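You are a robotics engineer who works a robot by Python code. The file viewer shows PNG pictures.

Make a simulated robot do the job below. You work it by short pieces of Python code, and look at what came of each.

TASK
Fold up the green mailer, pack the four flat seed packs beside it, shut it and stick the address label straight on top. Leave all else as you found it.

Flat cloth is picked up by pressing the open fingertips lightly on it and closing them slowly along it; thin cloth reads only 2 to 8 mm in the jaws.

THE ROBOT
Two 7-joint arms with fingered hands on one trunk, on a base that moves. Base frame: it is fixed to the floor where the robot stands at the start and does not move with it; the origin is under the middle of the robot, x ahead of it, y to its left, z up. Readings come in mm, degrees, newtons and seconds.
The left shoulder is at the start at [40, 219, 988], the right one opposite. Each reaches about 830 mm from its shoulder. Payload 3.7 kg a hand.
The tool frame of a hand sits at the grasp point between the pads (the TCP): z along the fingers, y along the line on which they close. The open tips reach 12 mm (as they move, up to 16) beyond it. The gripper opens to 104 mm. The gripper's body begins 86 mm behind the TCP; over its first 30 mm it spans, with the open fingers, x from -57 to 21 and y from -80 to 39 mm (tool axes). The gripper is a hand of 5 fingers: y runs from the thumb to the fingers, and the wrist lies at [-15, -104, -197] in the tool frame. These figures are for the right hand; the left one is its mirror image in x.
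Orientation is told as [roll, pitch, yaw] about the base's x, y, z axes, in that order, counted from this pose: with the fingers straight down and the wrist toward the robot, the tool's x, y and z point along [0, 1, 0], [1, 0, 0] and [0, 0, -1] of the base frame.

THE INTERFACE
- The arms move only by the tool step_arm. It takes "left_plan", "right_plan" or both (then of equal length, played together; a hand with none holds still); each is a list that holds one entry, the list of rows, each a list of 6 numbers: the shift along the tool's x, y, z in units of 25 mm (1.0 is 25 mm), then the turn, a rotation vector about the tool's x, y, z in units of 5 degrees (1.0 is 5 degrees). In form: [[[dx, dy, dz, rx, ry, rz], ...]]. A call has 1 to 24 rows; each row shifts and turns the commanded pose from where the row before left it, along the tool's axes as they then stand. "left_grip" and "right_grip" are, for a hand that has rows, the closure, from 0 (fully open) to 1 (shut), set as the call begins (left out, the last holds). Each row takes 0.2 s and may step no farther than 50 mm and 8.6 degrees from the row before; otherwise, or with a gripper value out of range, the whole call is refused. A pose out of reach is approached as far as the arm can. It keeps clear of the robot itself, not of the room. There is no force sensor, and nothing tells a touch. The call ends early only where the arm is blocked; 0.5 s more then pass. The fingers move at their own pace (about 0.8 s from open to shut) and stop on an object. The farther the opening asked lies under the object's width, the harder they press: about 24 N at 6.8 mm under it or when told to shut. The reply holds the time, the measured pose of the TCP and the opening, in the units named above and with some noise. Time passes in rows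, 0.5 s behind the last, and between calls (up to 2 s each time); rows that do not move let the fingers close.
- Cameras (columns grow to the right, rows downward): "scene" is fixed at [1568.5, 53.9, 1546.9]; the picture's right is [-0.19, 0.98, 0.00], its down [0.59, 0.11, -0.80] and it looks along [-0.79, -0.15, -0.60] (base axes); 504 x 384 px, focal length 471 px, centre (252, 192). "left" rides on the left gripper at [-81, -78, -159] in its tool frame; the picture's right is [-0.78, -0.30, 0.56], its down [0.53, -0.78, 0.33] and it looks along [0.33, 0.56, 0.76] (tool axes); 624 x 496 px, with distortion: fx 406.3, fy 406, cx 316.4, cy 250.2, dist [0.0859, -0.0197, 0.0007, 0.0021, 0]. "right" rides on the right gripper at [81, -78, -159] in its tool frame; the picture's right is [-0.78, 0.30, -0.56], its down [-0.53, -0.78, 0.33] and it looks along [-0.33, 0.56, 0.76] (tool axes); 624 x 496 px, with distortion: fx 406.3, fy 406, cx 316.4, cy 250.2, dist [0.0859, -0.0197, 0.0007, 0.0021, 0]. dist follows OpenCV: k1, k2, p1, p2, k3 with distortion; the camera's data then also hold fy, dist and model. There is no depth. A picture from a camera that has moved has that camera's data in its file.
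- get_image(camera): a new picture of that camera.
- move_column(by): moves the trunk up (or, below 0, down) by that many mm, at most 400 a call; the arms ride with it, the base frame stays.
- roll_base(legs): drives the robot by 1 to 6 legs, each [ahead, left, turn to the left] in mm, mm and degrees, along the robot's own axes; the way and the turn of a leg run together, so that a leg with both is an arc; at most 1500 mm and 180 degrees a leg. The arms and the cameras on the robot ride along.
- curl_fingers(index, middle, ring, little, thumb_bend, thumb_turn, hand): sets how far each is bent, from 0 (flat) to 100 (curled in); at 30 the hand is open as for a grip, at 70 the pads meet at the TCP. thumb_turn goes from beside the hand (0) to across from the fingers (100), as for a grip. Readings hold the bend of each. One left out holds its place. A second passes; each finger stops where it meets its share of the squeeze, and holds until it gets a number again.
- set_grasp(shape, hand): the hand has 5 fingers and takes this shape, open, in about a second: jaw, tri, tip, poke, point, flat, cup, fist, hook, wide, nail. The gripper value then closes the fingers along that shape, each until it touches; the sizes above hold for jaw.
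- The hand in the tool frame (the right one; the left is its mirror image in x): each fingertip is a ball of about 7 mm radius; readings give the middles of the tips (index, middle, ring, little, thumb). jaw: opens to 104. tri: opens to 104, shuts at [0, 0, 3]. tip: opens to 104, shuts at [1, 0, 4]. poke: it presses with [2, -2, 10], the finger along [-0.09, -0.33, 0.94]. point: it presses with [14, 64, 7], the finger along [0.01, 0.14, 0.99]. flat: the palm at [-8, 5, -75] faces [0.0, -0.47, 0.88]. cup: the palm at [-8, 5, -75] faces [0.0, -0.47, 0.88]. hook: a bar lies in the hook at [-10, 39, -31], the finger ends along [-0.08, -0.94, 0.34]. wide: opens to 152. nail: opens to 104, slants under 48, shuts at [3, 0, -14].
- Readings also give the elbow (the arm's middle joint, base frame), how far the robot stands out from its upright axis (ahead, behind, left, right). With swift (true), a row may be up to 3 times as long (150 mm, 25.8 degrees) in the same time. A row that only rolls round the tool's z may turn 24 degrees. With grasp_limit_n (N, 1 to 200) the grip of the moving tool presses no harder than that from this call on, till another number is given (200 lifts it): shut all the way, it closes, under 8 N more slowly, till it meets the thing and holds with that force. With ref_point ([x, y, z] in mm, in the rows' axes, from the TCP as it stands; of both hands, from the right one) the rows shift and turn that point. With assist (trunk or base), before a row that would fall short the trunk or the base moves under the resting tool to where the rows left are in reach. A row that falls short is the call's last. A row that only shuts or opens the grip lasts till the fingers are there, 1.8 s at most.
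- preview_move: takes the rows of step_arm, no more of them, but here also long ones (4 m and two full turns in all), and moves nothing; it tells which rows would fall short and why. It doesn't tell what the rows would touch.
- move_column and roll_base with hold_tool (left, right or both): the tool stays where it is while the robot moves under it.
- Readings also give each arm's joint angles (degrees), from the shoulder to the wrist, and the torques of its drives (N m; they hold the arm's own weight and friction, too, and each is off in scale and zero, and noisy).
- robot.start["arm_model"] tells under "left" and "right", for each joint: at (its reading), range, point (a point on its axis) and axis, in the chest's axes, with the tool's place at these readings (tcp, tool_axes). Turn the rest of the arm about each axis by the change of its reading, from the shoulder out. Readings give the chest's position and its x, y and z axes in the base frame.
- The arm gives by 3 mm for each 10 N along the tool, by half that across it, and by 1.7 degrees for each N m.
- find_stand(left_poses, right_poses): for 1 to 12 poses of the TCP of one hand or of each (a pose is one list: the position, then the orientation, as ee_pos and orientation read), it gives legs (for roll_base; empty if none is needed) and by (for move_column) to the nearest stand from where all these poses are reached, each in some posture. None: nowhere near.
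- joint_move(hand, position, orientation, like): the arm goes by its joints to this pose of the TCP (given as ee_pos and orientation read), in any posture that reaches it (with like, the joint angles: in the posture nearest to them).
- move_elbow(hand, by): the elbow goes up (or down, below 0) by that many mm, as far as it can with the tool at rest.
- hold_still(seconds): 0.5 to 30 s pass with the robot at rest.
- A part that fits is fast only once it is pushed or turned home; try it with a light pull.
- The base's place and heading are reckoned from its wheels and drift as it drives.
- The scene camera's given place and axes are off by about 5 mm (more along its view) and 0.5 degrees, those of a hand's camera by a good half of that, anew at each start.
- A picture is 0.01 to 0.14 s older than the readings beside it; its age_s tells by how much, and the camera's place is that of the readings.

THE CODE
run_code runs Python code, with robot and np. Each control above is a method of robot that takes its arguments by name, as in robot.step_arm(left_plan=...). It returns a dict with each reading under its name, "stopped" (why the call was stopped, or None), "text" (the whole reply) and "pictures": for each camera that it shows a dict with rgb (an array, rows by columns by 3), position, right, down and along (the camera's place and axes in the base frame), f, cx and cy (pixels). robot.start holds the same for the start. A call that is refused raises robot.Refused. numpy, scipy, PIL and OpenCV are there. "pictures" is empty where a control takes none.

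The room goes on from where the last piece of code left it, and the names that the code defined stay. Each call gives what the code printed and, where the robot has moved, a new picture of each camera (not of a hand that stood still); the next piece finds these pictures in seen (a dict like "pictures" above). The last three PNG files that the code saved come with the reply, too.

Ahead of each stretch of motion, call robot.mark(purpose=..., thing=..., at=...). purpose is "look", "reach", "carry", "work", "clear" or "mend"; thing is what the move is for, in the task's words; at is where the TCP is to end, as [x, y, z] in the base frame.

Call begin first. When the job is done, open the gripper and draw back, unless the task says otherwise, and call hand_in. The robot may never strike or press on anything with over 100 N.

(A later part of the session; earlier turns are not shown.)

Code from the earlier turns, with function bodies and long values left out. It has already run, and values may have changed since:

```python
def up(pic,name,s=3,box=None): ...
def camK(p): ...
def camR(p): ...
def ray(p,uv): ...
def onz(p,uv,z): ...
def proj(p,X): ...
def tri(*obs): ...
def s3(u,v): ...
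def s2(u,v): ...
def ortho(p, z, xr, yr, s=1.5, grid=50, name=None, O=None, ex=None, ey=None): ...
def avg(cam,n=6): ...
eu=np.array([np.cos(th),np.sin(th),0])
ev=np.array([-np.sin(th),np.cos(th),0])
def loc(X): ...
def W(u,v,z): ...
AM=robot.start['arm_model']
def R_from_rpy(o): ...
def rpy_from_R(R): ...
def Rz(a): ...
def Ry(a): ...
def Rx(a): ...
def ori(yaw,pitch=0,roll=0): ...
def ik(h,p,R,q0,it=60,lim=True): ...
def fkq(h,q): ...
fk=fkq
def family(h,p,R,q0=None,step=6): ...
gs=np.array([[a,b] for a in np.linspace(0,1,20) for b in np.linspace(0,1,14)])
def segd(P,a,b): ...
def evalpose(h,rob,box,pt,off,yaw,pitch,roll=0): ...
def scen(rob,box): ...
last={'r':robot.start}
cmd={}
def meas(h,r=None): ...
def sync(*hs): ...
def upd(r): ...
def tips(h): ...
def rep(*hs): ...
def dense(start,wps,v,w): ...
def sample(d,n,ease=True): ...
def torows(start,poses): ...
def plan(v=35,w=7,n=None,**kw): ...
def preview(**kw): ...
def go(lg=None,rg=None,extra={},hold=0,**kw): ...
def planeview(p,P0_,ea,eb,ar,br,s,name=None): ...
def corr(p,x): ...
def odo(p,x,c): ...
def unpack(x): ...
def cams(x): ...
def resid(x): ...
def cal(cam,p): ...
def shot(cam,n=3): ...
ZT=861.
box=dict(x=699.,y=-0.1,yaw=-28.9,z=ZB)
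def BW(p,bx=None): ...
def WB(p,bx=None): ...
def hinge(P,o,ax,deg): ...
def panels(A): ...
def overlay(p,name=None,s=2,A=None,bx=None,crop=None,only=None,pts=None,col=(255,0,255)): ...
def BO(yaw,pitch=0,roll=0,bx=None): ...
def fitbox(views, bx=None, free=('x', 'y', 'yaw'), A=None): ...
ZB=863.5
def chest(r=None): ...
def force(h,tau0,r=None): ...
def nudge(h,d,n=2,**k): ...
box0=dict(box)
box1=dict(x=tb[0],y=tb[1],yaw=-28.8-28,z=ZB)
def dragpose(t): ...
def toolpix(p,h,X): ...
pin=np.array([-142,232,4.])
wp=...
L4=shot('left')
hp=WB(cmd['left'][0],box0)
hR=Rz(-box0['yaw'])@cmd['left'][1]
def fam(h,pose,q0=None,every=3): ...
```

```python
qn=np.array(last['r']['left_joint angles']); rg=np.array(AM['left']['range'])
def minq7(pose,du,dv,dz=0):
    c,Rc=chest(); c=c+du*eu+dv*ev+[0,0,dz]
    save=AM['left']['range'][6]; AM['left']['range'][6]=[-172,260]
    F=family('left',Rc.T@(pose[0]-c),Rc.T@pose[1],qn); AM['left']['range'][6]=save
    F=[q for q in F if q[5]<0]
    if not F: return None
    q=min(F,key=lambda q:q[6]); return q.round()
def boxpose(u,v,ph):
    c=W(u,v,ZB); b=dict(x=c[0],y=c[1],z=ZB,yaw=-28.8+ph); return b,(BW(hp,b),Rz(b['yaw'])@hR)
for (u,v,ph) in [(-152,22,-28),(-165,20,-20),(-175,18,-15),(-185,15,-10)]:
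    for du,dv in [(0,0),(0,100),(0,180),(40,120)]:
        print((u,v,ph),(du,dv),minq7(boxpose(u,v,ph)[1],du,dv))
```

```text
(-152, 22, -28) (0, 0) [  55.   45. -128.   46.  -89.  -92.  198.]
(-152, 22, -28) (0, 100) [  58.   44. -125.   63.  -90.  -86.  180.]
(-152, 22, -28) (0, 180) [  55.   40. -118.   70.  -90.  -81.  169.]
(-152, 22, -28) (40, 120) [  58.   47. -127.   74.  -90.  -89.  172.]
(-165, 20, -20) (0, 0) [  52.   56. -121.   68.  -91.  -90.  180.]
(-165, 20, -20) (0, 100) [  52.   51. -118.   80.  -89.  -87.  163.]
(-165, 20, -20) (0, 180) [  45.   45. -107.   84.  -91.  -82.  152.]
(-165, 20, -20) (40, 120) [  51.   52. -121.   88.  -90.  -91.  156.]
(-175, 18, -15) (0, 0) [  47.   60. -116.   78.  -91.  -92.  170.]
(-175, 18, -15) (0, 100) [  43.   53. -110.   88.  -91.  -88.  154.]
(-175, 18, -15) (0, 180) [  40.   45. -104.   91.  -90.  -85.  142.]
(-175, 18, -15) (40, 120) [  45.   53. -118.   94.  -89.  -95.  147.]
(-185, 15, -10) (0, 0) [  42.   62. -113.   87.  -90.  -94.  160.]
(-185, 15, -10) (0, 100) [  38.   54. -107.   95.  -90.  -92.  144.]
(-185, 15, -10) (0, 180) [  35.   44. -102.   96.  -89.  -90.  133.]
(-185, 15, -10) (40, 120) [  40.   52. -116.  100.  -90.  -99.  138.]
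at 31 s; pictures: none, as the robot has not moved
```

```python
SIGN=np.array([[-190,-225,1122],[214,-297,1122],[186,-442,863],[-224,-368,863.]]); SIGNP=SIGN[0]+gs[:,:1]*(SIGN[1]-SIGN[0])+gs[:,1:]*(SIGN[3]-SIGN[0])
ST=(10.4,96,-24); WI=(-10,83,-14)
def scen(rob,box):
    print('==',rob,box)
    for n,h,pt,off,y,p in [('L1','left',(30,15,8),(0,0,0),-30,0),('L2','left',(-85,120,-14),ST,-30,-35),('L3','left',(-85,55,45),ST,-45,10),
      ('L4','left',(-245,0,-24),WI,0,0),('L4b','left',(-190,45,-24),WI,-40,0),('L5','left',(-115,0,130),WI,0,10),('L6','left',(-112,0,20),(0,0,0),0,0),
      ('R1','right',(-95,-130,-16),ST,50,0),('R2','right',(-95,-55,45),ST,60,15),('R3','right',(-100,-25,30),ST,30,15),('R4','right',(55,-15,8),(0,0,0),65,0)]:
        print(n,evalpose(h,rob,box,pt,off,y,p))
scen((-724,-72,0,1200),(-180,16,-12)); scen((-724,30,0,1200),(-165,20,-21))
```

```text
== (-724, -72, 0, 1200) (-180, 16, -12)
L1 n=47 margin 57 sign 324 (324..324) elbow [-422.  308. 1124.] q [ 73.  34. -88.  81.  72. -44.   9.]
L2 n=66 margin 55 sign 545 (536..545) elbow [-595.  434. 1098.] q [ 42.  68. -92.  89.  46.  30.  15.]
L3 n=39 margin 34 sign 462 (462..462) elbow [-533.  426. 1203.] q [  94.   65. -110.  110.   93.  -47.  -16.]
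L4 unreachable
L4b n=54 margin 14 sign 524 (524..524) elbow [-610.  455. 1182.] q [  85.   79. -127.  130.   49.  -24.   16.]
L5 n=29 margin 5 sign 352 (352..352) elbow [-471.  343. 1330.] q [ 124.   41. -124.  139.   70.  -62.   89.]
L6 n=46 margin 21 sign 347 (347..347) elbow [-428.  332. 1222.] q [  97.   39. -123.  123.   36.  -59.   95.]
R1 n=27 margin 11 sign 230 (230..230) elbow [-552. -507. 1008.] q [  33.   46.  -65.  128. -153.   65. -143.]
R2 n=33 margin 28 sign 186 (185..192) elbow [-395. -413. 1248.] q [ 101.   26. -116.  116. -108.   51. -131.]
R3 n=35 margin 30 sign 213 (201..281) elbow [-372. -317. 1247.] q [ 100.    8. -116.  114. -115.   64.  -83.]
R4 n=43 margin 31 sign 82 (78..129) elbow [-377. -314. 1126.] q [ 76.   8. -91.  58.  82. -43.  -3.]
== (-724, 30, 0, 1200) (-165, 20, -21)
L1 n=46 margin 40 sign 329 (329..329) elbow [-385.  323. 1124.] q [ 76.  17. -90.  66.  80. -44.  -1.]
L2 n=53 margin 61 sign 556 (556..556) elbow [-549.  499. 1060.] q [ 43.  56. -85.  83.  21.  23.  36.]
L3 n=40 margin 44 sign 472 (472..472) elbow [-463.  476. 1182.] q [  86.   49. -100.  100.   94.  -52.  -18.]
L4 unreachable
L4b n=52 margin 21 sign 541 (541..541) elbow [-523.  521. 1181.] q [  87.   62. -125.  123.   55.  -24.   16.]
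L5 n=30 margin 15 sign 369 (369..369) elbow [-448.  356. 1383.] q [ 130.   23. -130.  129.   75.  -46.   88.]
L6 n=44 margin 31 sign 362 (362..362) elbow [-397.  382. 1194.] q [  90.   28. -113.  113.   41.  -59.   84.]
R1 n=27 margin 10 sign 265 (265..265) elbow [-648. -409.  974.] q [   5.   46.  -35.  133. -154.   69. -155.]
R2 n=34 margin 21 sign 207 (206..216) elbow [-429. -368. 1262.] q [ 106.   37. -123.  123. -111.   49. -126.]
R3 n=32 margin 23 sign 228 (208..290) elbow [-384. -266. 1268.] q [ 105.   17. -122.  121. -117.   62.  -76.]
R4 n=47 margin 46 sign 94 (90..137) elbow [-394. -294. 1128.] q [ 76.  23. -91.  69.  77. -43.   5.]
at 31 s; pictures: none, as the robot has not moved
```

```python
robot.mark(purpose='carry',thing='green mailer',at=list(boxpose(-165,20,-20)[1][0]))
r=upd(robot.roll_base(legs=[[-10,105,0]],hold_tool='left')); sync('right'); rep()
preview(left=[boxpose(-115,16,-12)[1],boxpose(-165,20,-21)[1]],v=14)
```

```text
left P [671.3 307.2 864.4] err [-2.9 -2.  -3.1] [-0.4 -0.3  0.1] gap 0.0 bend [71.0, 71.0, 71.0, 46.0, 68.0, 100.0] 
   q [15.0, 34.6, -48.5, 75.0, -117.0, -55.8, 155.6] elbow [363.3, 660.6, 942.4]
right P [ 259.4  157.7 1168.3] err [0. 0. 0.] [0. 0. 0.] gap 143.0 bend [0.0, 100.0, 100.0, 100.0, 30.0, 97.0] 
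   q [118.5, 36.3, -66.7, 142.7, -79.4, 106.4, -73.4] elbow [112.7, -92.9, 1332.9]
t 33.5 chest [70.3, 381.0, 1200.6] base [66.9, 381.4, -29.1]
rows 6 ['every row is in reach', 'left fingertips at the last pose, as now bent (base frame): [[643.0, 346.0, 865.0], [656.0, 357.0, 866.0], [666.0, 370.0, 864.0], [675.0, 384.0, 905.0], [645.0, 352.0, 853.0]]']
at 33 s; pictures: scene, right
```

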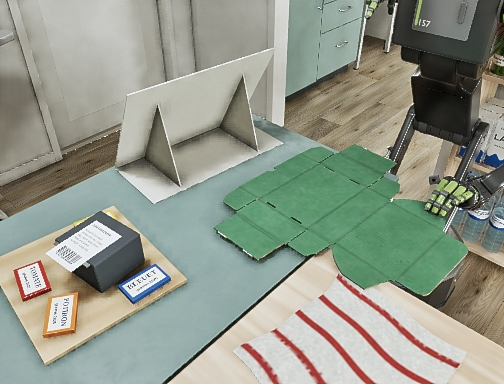

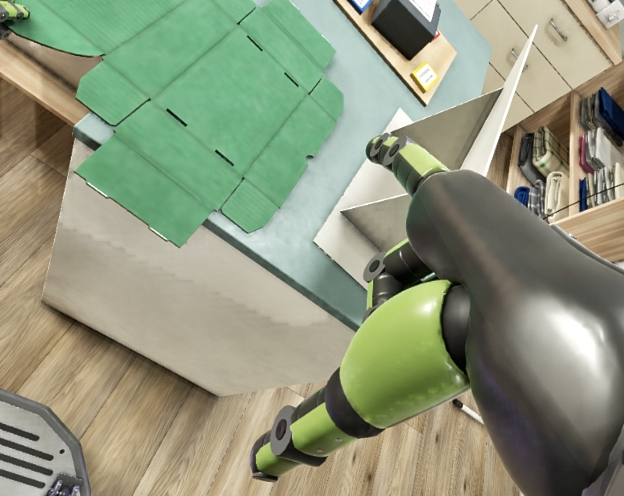

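```python
go(left=[boxpose(-115,16,-13)[1],boxpose(-165,20,-21)[1]],v=16); rep('left')
box.update(boxpose(-165,20,-21)[0])
R5=shot('right'); S5=shot('scene'); overlay(R5,'r.png',2.4); overlay(S5,'s.png',5,crop=(220,110,490,300));
```

```text
left P [645.4 352.7 864.6] err [-2.2 -1.5 -2.9] [-0.2 -0.5 -0. ] gap 0.0 bend [71.0, 71.0, 72.0, 45.0, 68.0, 100.0] 
   q [16.6, 47.5, -58.5, 76.5, -122.4, -62.4, 172.4] elbow [383.5, 710.5, 987.8]
t 34.8 chest [69.5, 382.3, 1200.4] base [66.9, 381.3, -29.1]
at 35 s; pictures: scene, left, r.png, s.png
```

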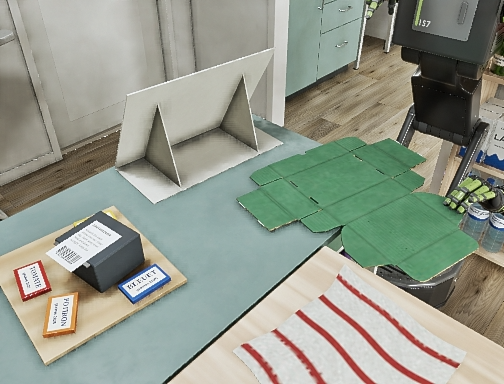

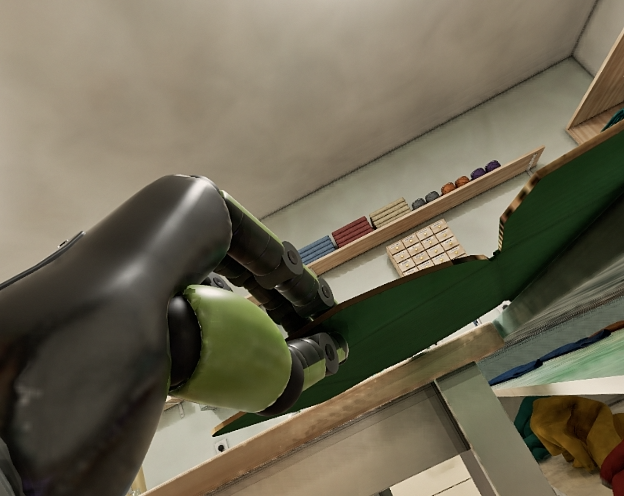

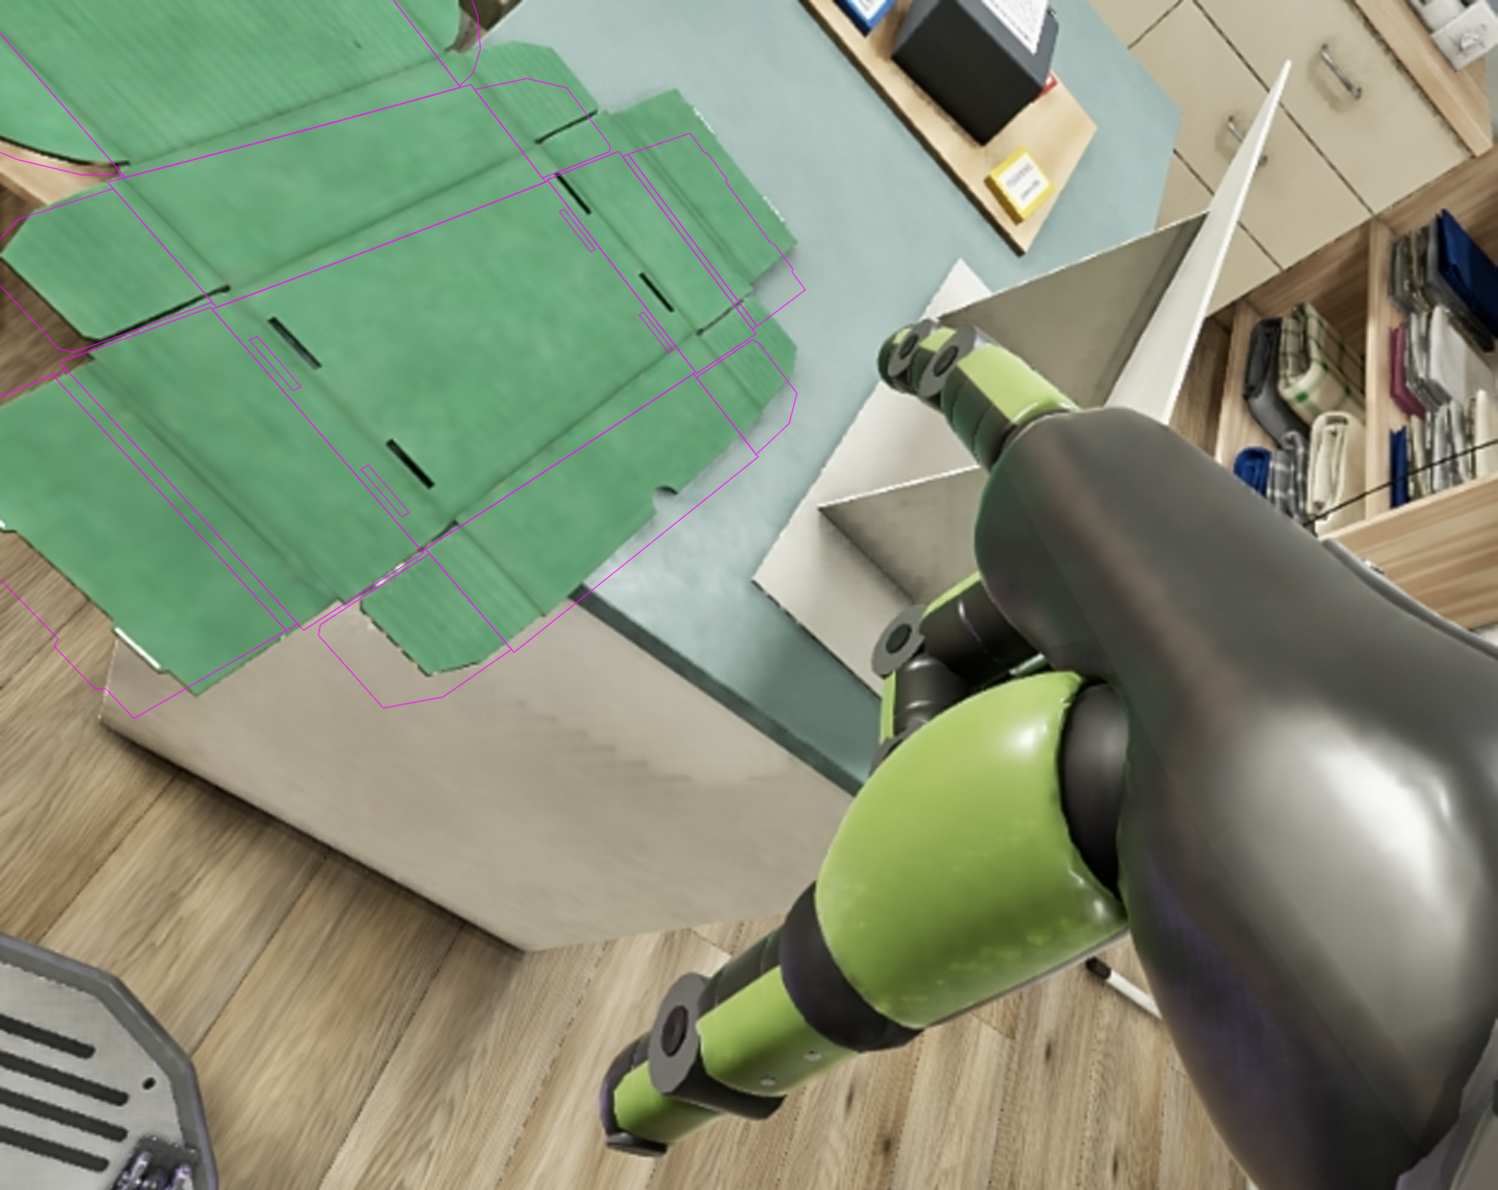

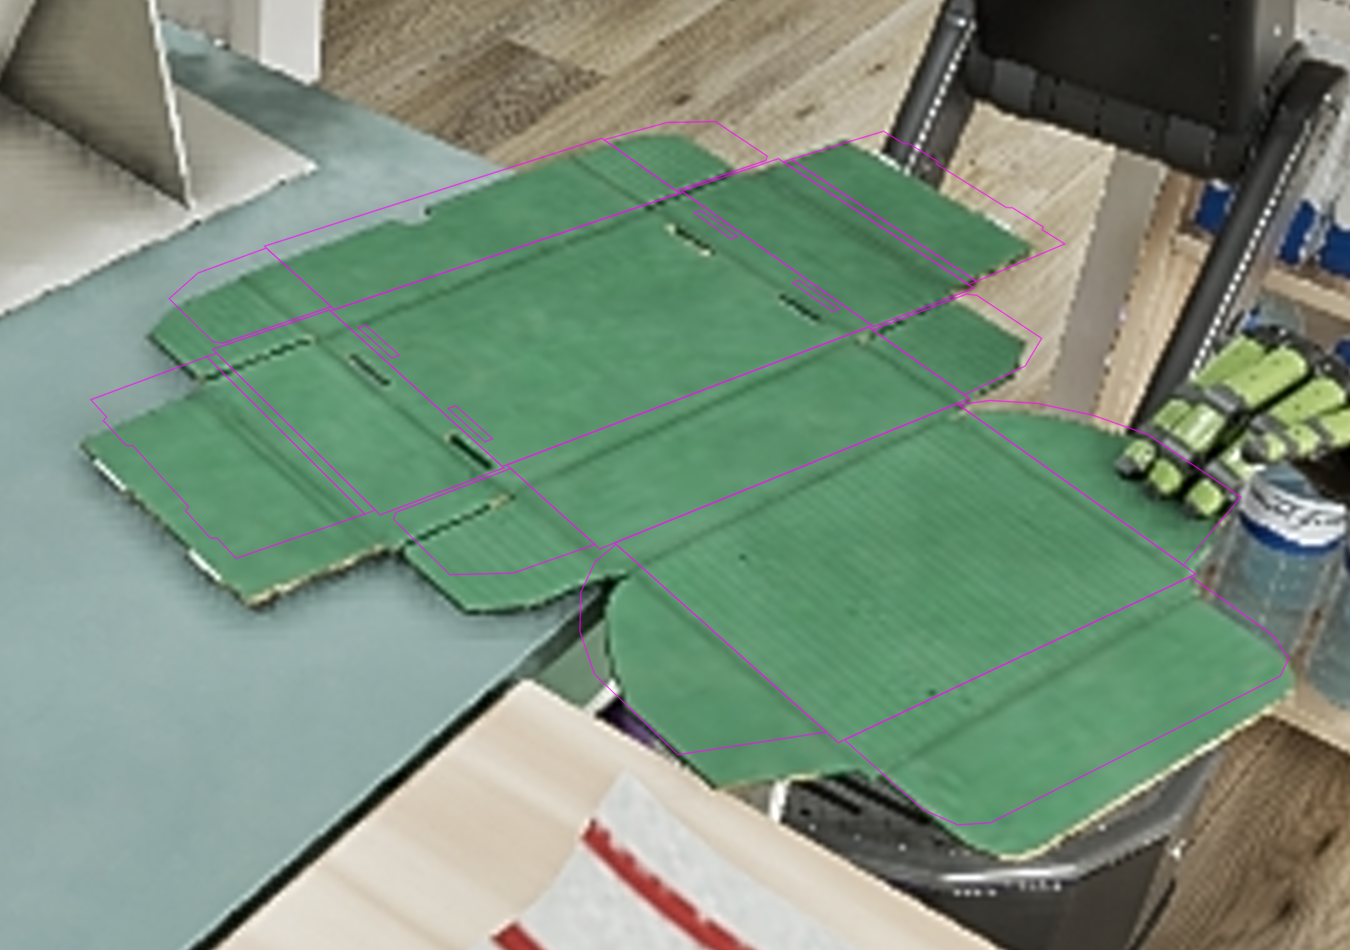

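```python
def sc(s,u,v,o=(0,0)): return ((u+.5)/s-.5+o[0],(v+.5)/s-.5+o[1])
b=fitbox([(R5,[((-108.7,38.8,0),sc(2.4,296,343)),((-108.7,-38.8,0),sc(2.4,410,464)),((108.7,38.8,0),sc(2.4,573,194)),((108.7,-38.8,0),sc(2.4,656,292))])],free=('x','y','yaw'))
print(b,loc([b['x'],b['y'],0]),b['yaw']+28.8); box.update(b)
for n,uv in [('near edge',sc(2.4,583,584)),('near edge',sc(2.4,862,782))]: print(loc(onz(R5,uv,ZT)))
print(loc(BW([-112.6,-141.5,0])),loc(BW([-95,-128,0])),loc(BW([0,73,0])))
hp=WB(cmd['left'][0]); hR=Rz(-box['yaw'])@cmd['left'][1]
l0=loc([b['x'],b['y'],0]); tgt=boxpose(l0[0]-30,l0[1]-10,b['yaw']+28.8-1)
preview(left=[tgt[1]],v=12)
```

```text
res [ 0.  -0.1  0.5 -0.6 -0.5  0.5 -0.5  0.5]
{'x': 583.9995095887681, 'y': 90.47374099048697, 'yaw': -45.62332683883029, 'z': 863.5} [-143.1   25.7    0. ] -16.823326838830287
[-263.2  -88.1  861. ]
[-274.8 -300.8  861. ]
[-291.8  -77.1  863.5] [-271.1  -69.3  863.5] [-122.    95.6  863.5]
rows 4 ['every row is in reach', 'left fingertips at the last pose, as now bent (base frame): [[617.0, 350.0, 865.0], [628.0, 361.0, 865.0], [640.0, 376.0, 864.0], [649.0, 388.0, 905.0], [618.0, 356.0, 853.0]]']
at 35 s; pictures: scene
```

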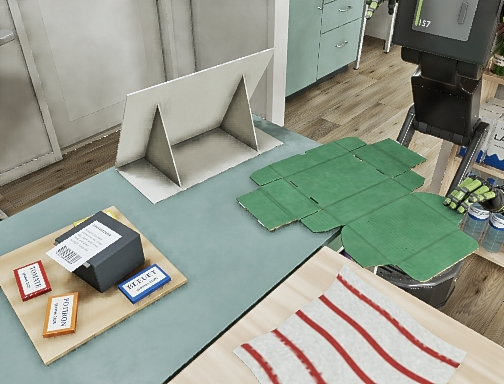

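```python
tgt=boxpose(l0[0]-28,l0[1]-5,b['yaw']+28.8-0.5)
robot.mark(purpose='carry',thing='green mailer',at=list(tgt[1][0]))
go(left=[(tgt[1][0]+[0,0,6],tgt[1][1])],v=12); rep('left'); box.update(tgt[0])
R5=shot('right'); S5=shot('scene'); overlay(R5,'r.png',2.4); overlay(S5,'s.png',5,crop=(220,110,490,300));
```

```text
left P [620.1 362.  869.1] err [-2.8 -0.8 -4.4] [-0.1 -0.4  0.1] gap 0.0 bend [70.0, 71.0, 72.0, 45.0, 68.0, 100.0] 
   q [12.9, 50.4, -58.0, 82.6, -121.1, -62.9, 169.0] elbow [373.1, 729.4, 992.0]
t 35.9 chest [69.2, 382.3, 1200.5] base [66.9, 381.3, -29.1]
at 36 s; pictures: scene, left, r.png, s.png
```

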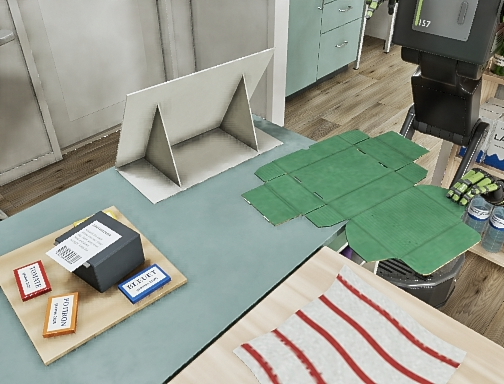

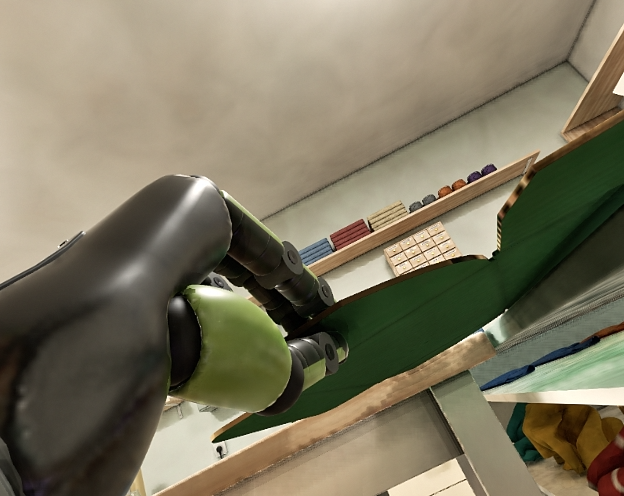

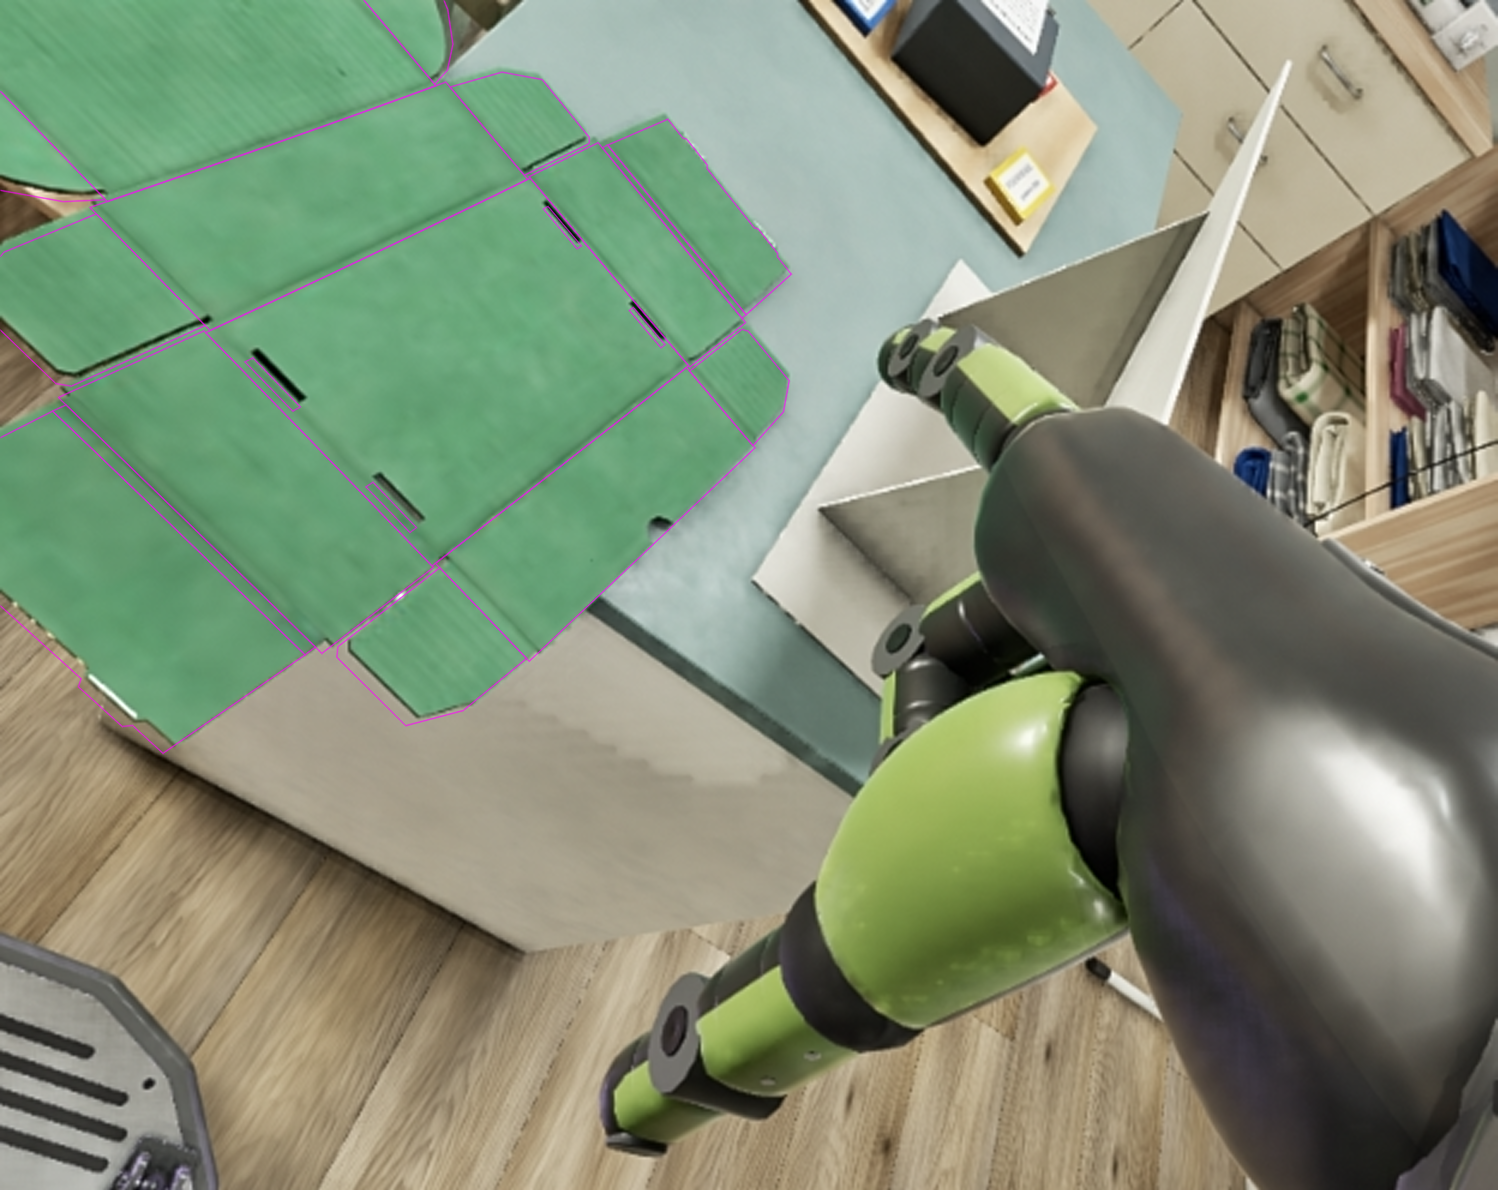

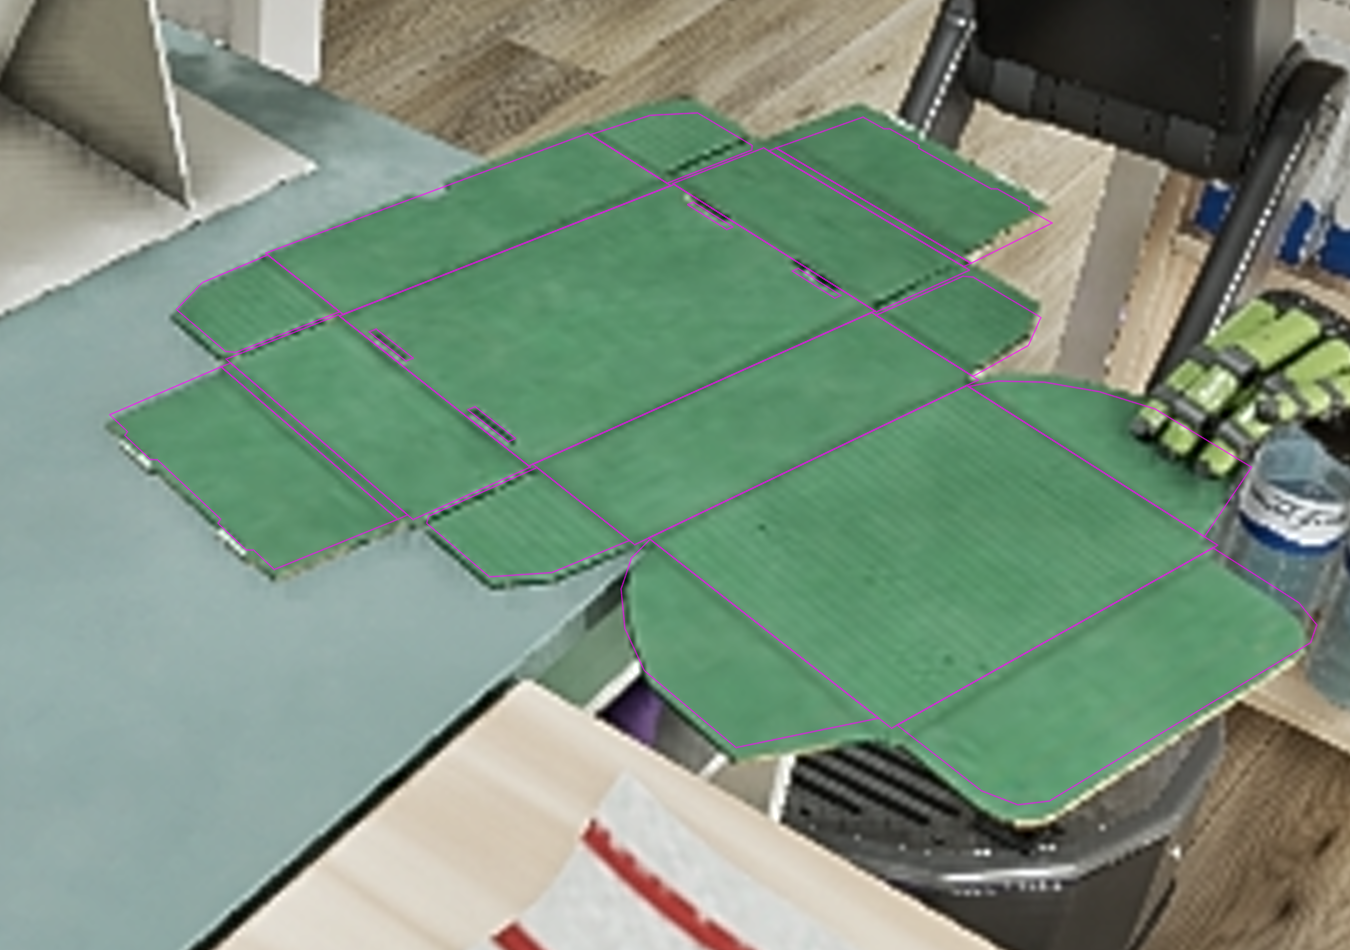

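```python
box.update(fitbox([(R5,[((-108.7,38.8,0),sc(2.4,279,375)),((-108.7,-38.8,0),sc(2.4,400,497)),((108.7,38.8,0),sc(2.4,562,221)),((108.7,-38.8,0),sc(2.4,647,320))])]))
def tp(h,pt,yaw,pitch=0,roll=0,off=None):
    off=np.array(ST if off is None else off,float)*([1,1,1] if h=='right' else [-1,1,1]); R=BO(yaw,pitch,roll); return (BW(pt)-R@off,R)
wl=[(BW([-205,232,22]),BO(0,-74)),(BW([-185,165,75]),BO(-12,-42)),(BW([-40,35,58]),BO(-30,-6)),(BW([20,5,22]),BO(-35,0))]
wr=[tp('right',(-175,-205,110),42,8),tp('right',(-128,-168,-14),50,0)]
preview(left=wl,right=wr)
robot.mark(purpose='clear',thing='green mailer',at=list(wl[0][0]))
go(left=[(cmd['left'][0]-[0,0,4],None)],n=2,lg=0.62)
go(left=wl[:1],v=25)
robot.mark(purpose='reach',thing='green mailer',at=list(wl[-1][0]))
go(left=wl[1:],right=wr,v=36,w=7.5,lg=1.0); rep(); print(WB(tips('left')),WB(tips('right')))
R6=shot('right'); L6=shot('left'); overlay(R6,'r.png',2); overlay(L6,'l.png',2);
```

```text
res [ 0.2  0.7 -1.   0.2  0.7 -0.6  0.5 -0.7]
rows 16 ['right hand would fall short: row 1, 2, 3, 4, 5, 6, 7, 8, 9, 10, 11, 12, 13, 14, 15 (row 1: joint 4 at its end (1 is at the shoulder); short by 8.0 mm and 1.0 degrees; another posture of the arm reaches the last pose; with assist the robot looks for a place from which the rows are in reach)', 'left fingertips at the last pose, as now bent (base frame): [[573.0, 81.0, 879.0], [589.0, 84.0, 880.0], [606.0, 89.0, 884.0], [627.0, 53.0, 896.0], [576.0, 94.0, 880.0]]', 'right fingertips at the last pose, as now bent (base frame): [[354.0, 72.0, 850.0], [253.0, 44.0, 883.0], [252.0, 28.0, 889.0], [252.0, 17.0, 893.0], [199.0, 49.0, 824.0]]']
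left P [576.7 403.4 886.3] err [ -3.9 316.9   0.8] [-64.3 -32.2  29.4] gap 43.0 bend [53.0, 54.0, 54.0, 54.0, 51.0, 100.0] 
   q [1.3, 62.7, -54.6, 102.5, -109.2, -60.0, 155.4] elbow [356.6, 784.5, 1038.2]
right P [ 255.   155.3 1164.6] err [ -3.5 101.8 339.1] [ -0.1   0.1 -32.6] gap 143.0 bend [0.0, 100.0, 100.0, 100.0, 30.0, 97.0] 
   q [119.2, 38.1, -67.8, 143.9, -79.4, 104.6, -74.8] elbow [104.4, -97.6, 1335.9]
t 39.5 chest [68.6, 382.3, 1199.7] base [66.9, 381.3, -29.1]
[[-196.5  217.4   48.6]
 [-195.8  234.7   47. ]
 [-198.5  252.3   50.3]
 [-210.3  265.2   55.4]
 [-216.   224.    -7.1]] [[-168.3 -140.8  325.1]
 [-260.7 -189.6  357.7]
 [-257.5 -206.4  364.5]
 [-255.1 -216.7  368.2]
 [-313.4 -197.   299. ]]
at 41 s; pictures: scene, right, left, r.png, l.png
```

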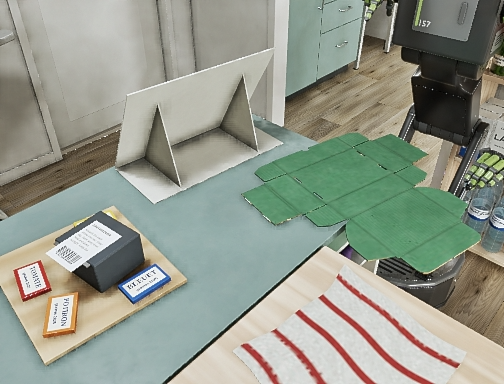

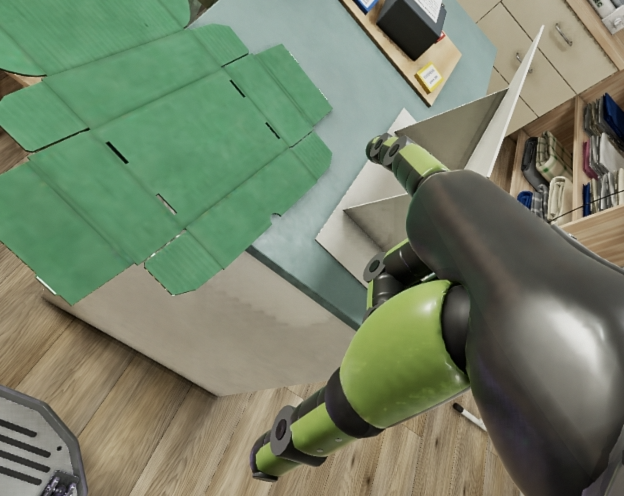

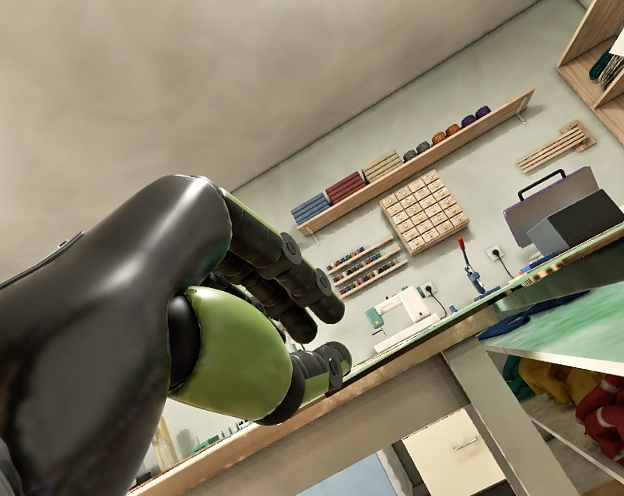

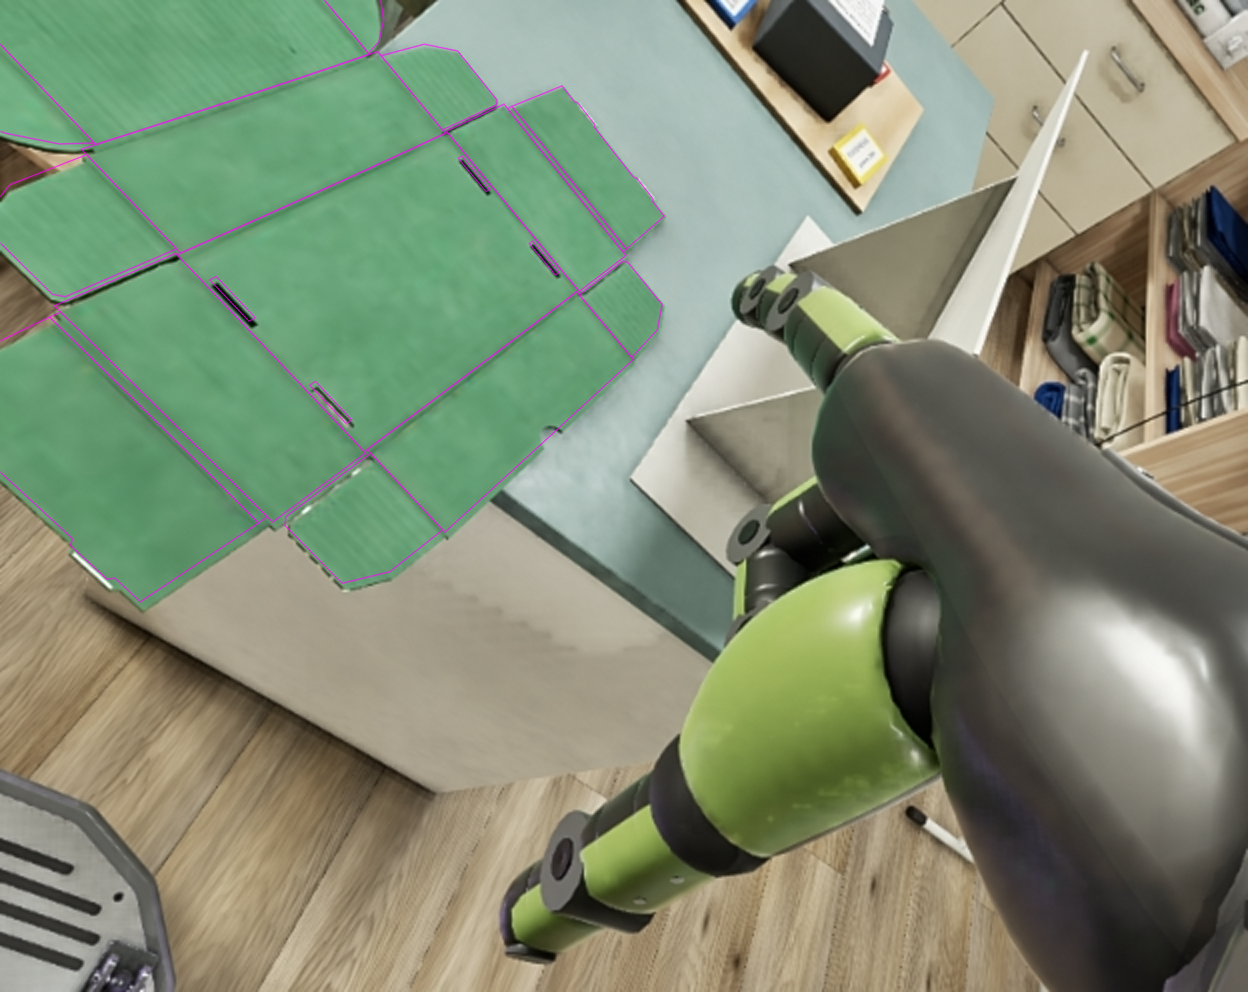

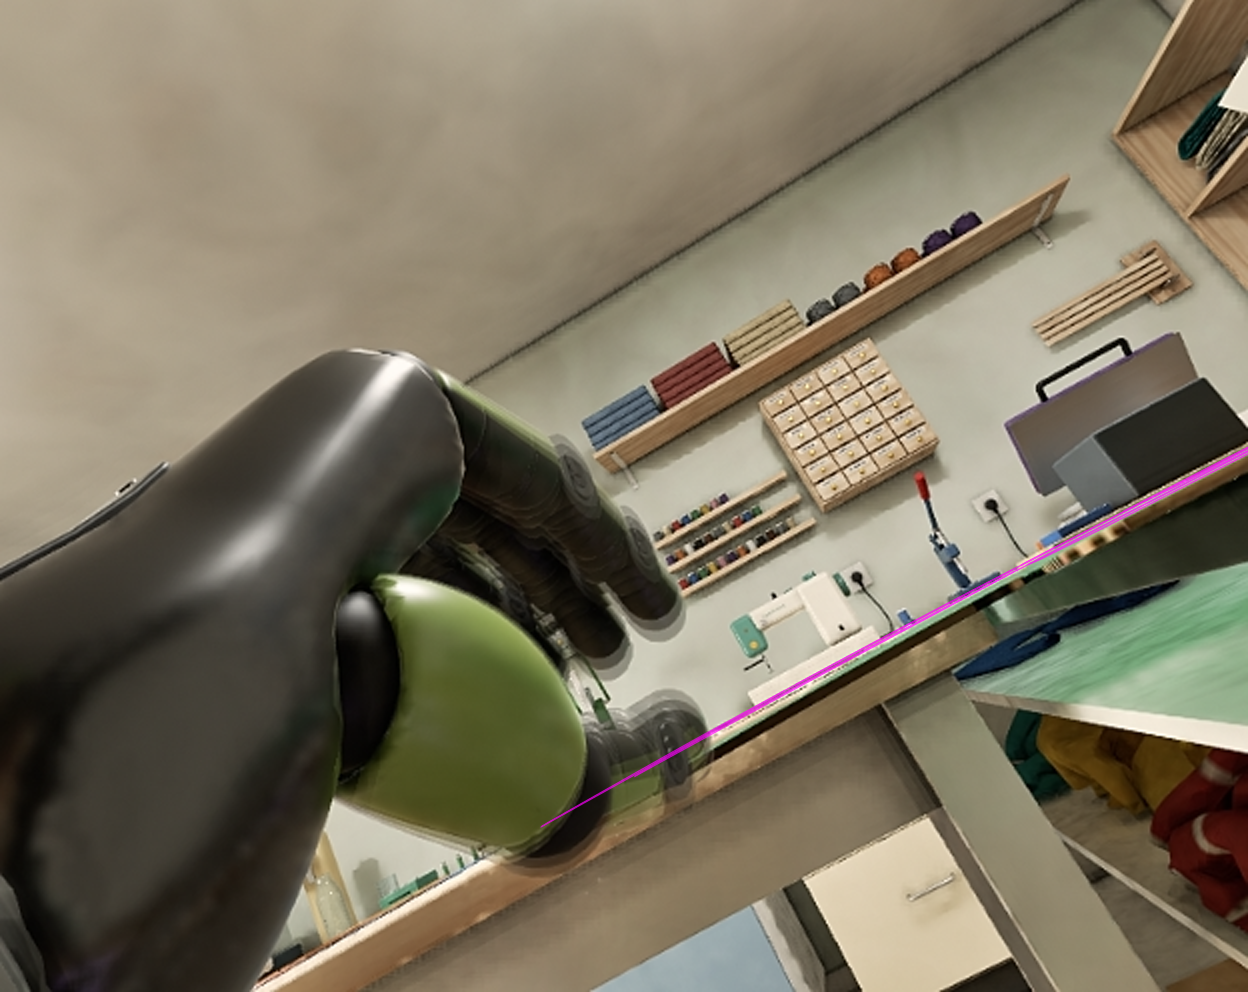

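```python
def chk(po,ro):
    n=len(next(iter(ro.values())))
    if n>24:
        idx=np.unique(np.linspace(0,n-1,24).round().astype(int)); ro={h:torows(cmd[h],[po[h][i] for i in idx]) for h in po}
    t=robot.preview_move(**{h+'_plan':[[[float(x) for x in row] for row in ro[h]]] for h in ro})['text']
    return n,[l for l in t.split('\n') if 'fingertips at' not in l]
def preview(**kw):
    n,t=chk(*plan(**kw)); print('rows',n,t); return t==['every row is in reach']
def go(lg=None,rg=None,extra={},hold=0,force_=False,**kw):
    po,ro=plan(**kw); n,t=chk(po,ro)
    if t!=['every row is in reach'] and not force_: raise RuntimeError(str(t))
    for h in ro: ro[h]+=[[0.]*6]*hold; po[h]+=[po[h][-1]]*hold
    n=len(next(iter(ro.values()))); k=int(np.ceil(n/24)); b=np.linspace(0,n,k+1).round().astype(int)
    for i in range(k):
        a={h+'_plan':[[[float(x) for x in row] for row in ro[h][b[i]:b[i+1]]]] for h in ro}
        if i==0:
            if lg is not None: a['left_grip']=lg
            if rg is not None: a['right_grip']=rg
        r=upd(robot.step_arm(**a,**extra))
        bad=r.get('stopped') or 'out of reach' in r['text'] or any(np.linalg.norm(meas(h)[0]-po[h][b[i+1]-1][0])>15 for h in ro)
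        if bad:
            print([l for l in r['text'].split('\n') if not l.startswith(('left_','right_','chest','trunk','stands','robot x'))]); sync(*ro); raise RuntimeError('ended short')
        for h in ro: cmd[h]=po[h][b[i+1]-1]
    return r
def wrist(h,pose): return pose[0]+pose[1]@np.array([-15 if h=='right' else 15,-104,-197.])
def shoulder(h): c,Rc=chest(); return c+Rc@[39,219 if h=='left' else -219,0]
sync()
wr=[tp('right',(-118,-140,290),22,0),tp('right',(-82,-128,170),36,0),tp('right',(-108,-160,50),47,0),tp('right',(-128,-168,-14),50,0)]
print([np.linalg.norm(wrist('right',p)-shoulder('right')).round() for p in [cmd['right']]+wr],[loc(wrist('right',p)) for p in wr])
preview(left=wl[1:],right=wr,v=36,w=7.5)
```

```text
[np.float64(229.0), np.float64(231.0), np.float64(238.0), np.float64(253.0), np.float64(278.0)] [array([-515.1, -121.7, 1326.5]), array([-460.8, -166.9, 1206.5]), array([-474.5, -222.9, 1086.5]), array([-489.3, -232.9, 1022.5])]
rows 13 ['every row is in reach']
at 41 s; pictures: scene
```

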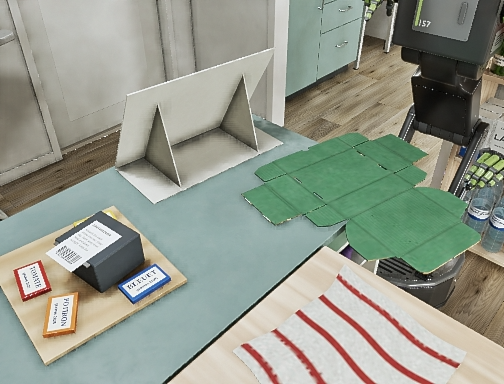

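```python
robot.mark(purpose='reach',thing='green mailer',at=list(wl[-1][0]))
go(left=wl[1:],right=wr,v=36,w=7.5); rep(); print(WB(tips('left')),WB(tips('right')))
R6=shot('right'); L6=shot('left'); overlay(R6,'r.png',2); overlay(L6,'l.png',2);
```

```text
left P [580.7  87.9 892.4] err [0.1 1.4 6.9] [ 0.2 -0.4 -0.3] gap 0.0 bend [70.0, 71.0, 71.0, 71.0, 74.0, 100.0] 
   q [82.7, 18.0, -99.1, 69.7, 86.1, -39.9, 1.3] elbow [514.0, 473.1, 1155.0]
right P [256.1  53.5 824.2] err [-2.4 -0.  -1.3] [ 0.3  0.4 -0.3] gap 143.0 bend [0.0, 100.0, 100.0, 100.0, 30.0, 97.0] 
   q [60.3, 71.6, -102.3, 134.7, -158.8, 43.6, -123.9] elbow [-54.8, -137.1, 1137.3]
t 44.6 chest [70.9, 379.5, 1199.6] base [66.9, 381.3, -29.1]
[[19.5 -1.2 24.5]
 [26.7 13.7 25.7]
 [38.4 25.9 29.6]
 [47.6 36.7 40.7]
 [19.   7.  28. ]] [[-129.  -169.9  -15.7]
 [-180.7 -260.5   17.3]
 [-169.  -273.1   23.9]
 [-161.5 -280.4   27.6]
 [-221.9 -294.9  -41.1]]
at 45 s; pictures: scene, right, left, r.png, l.png
```

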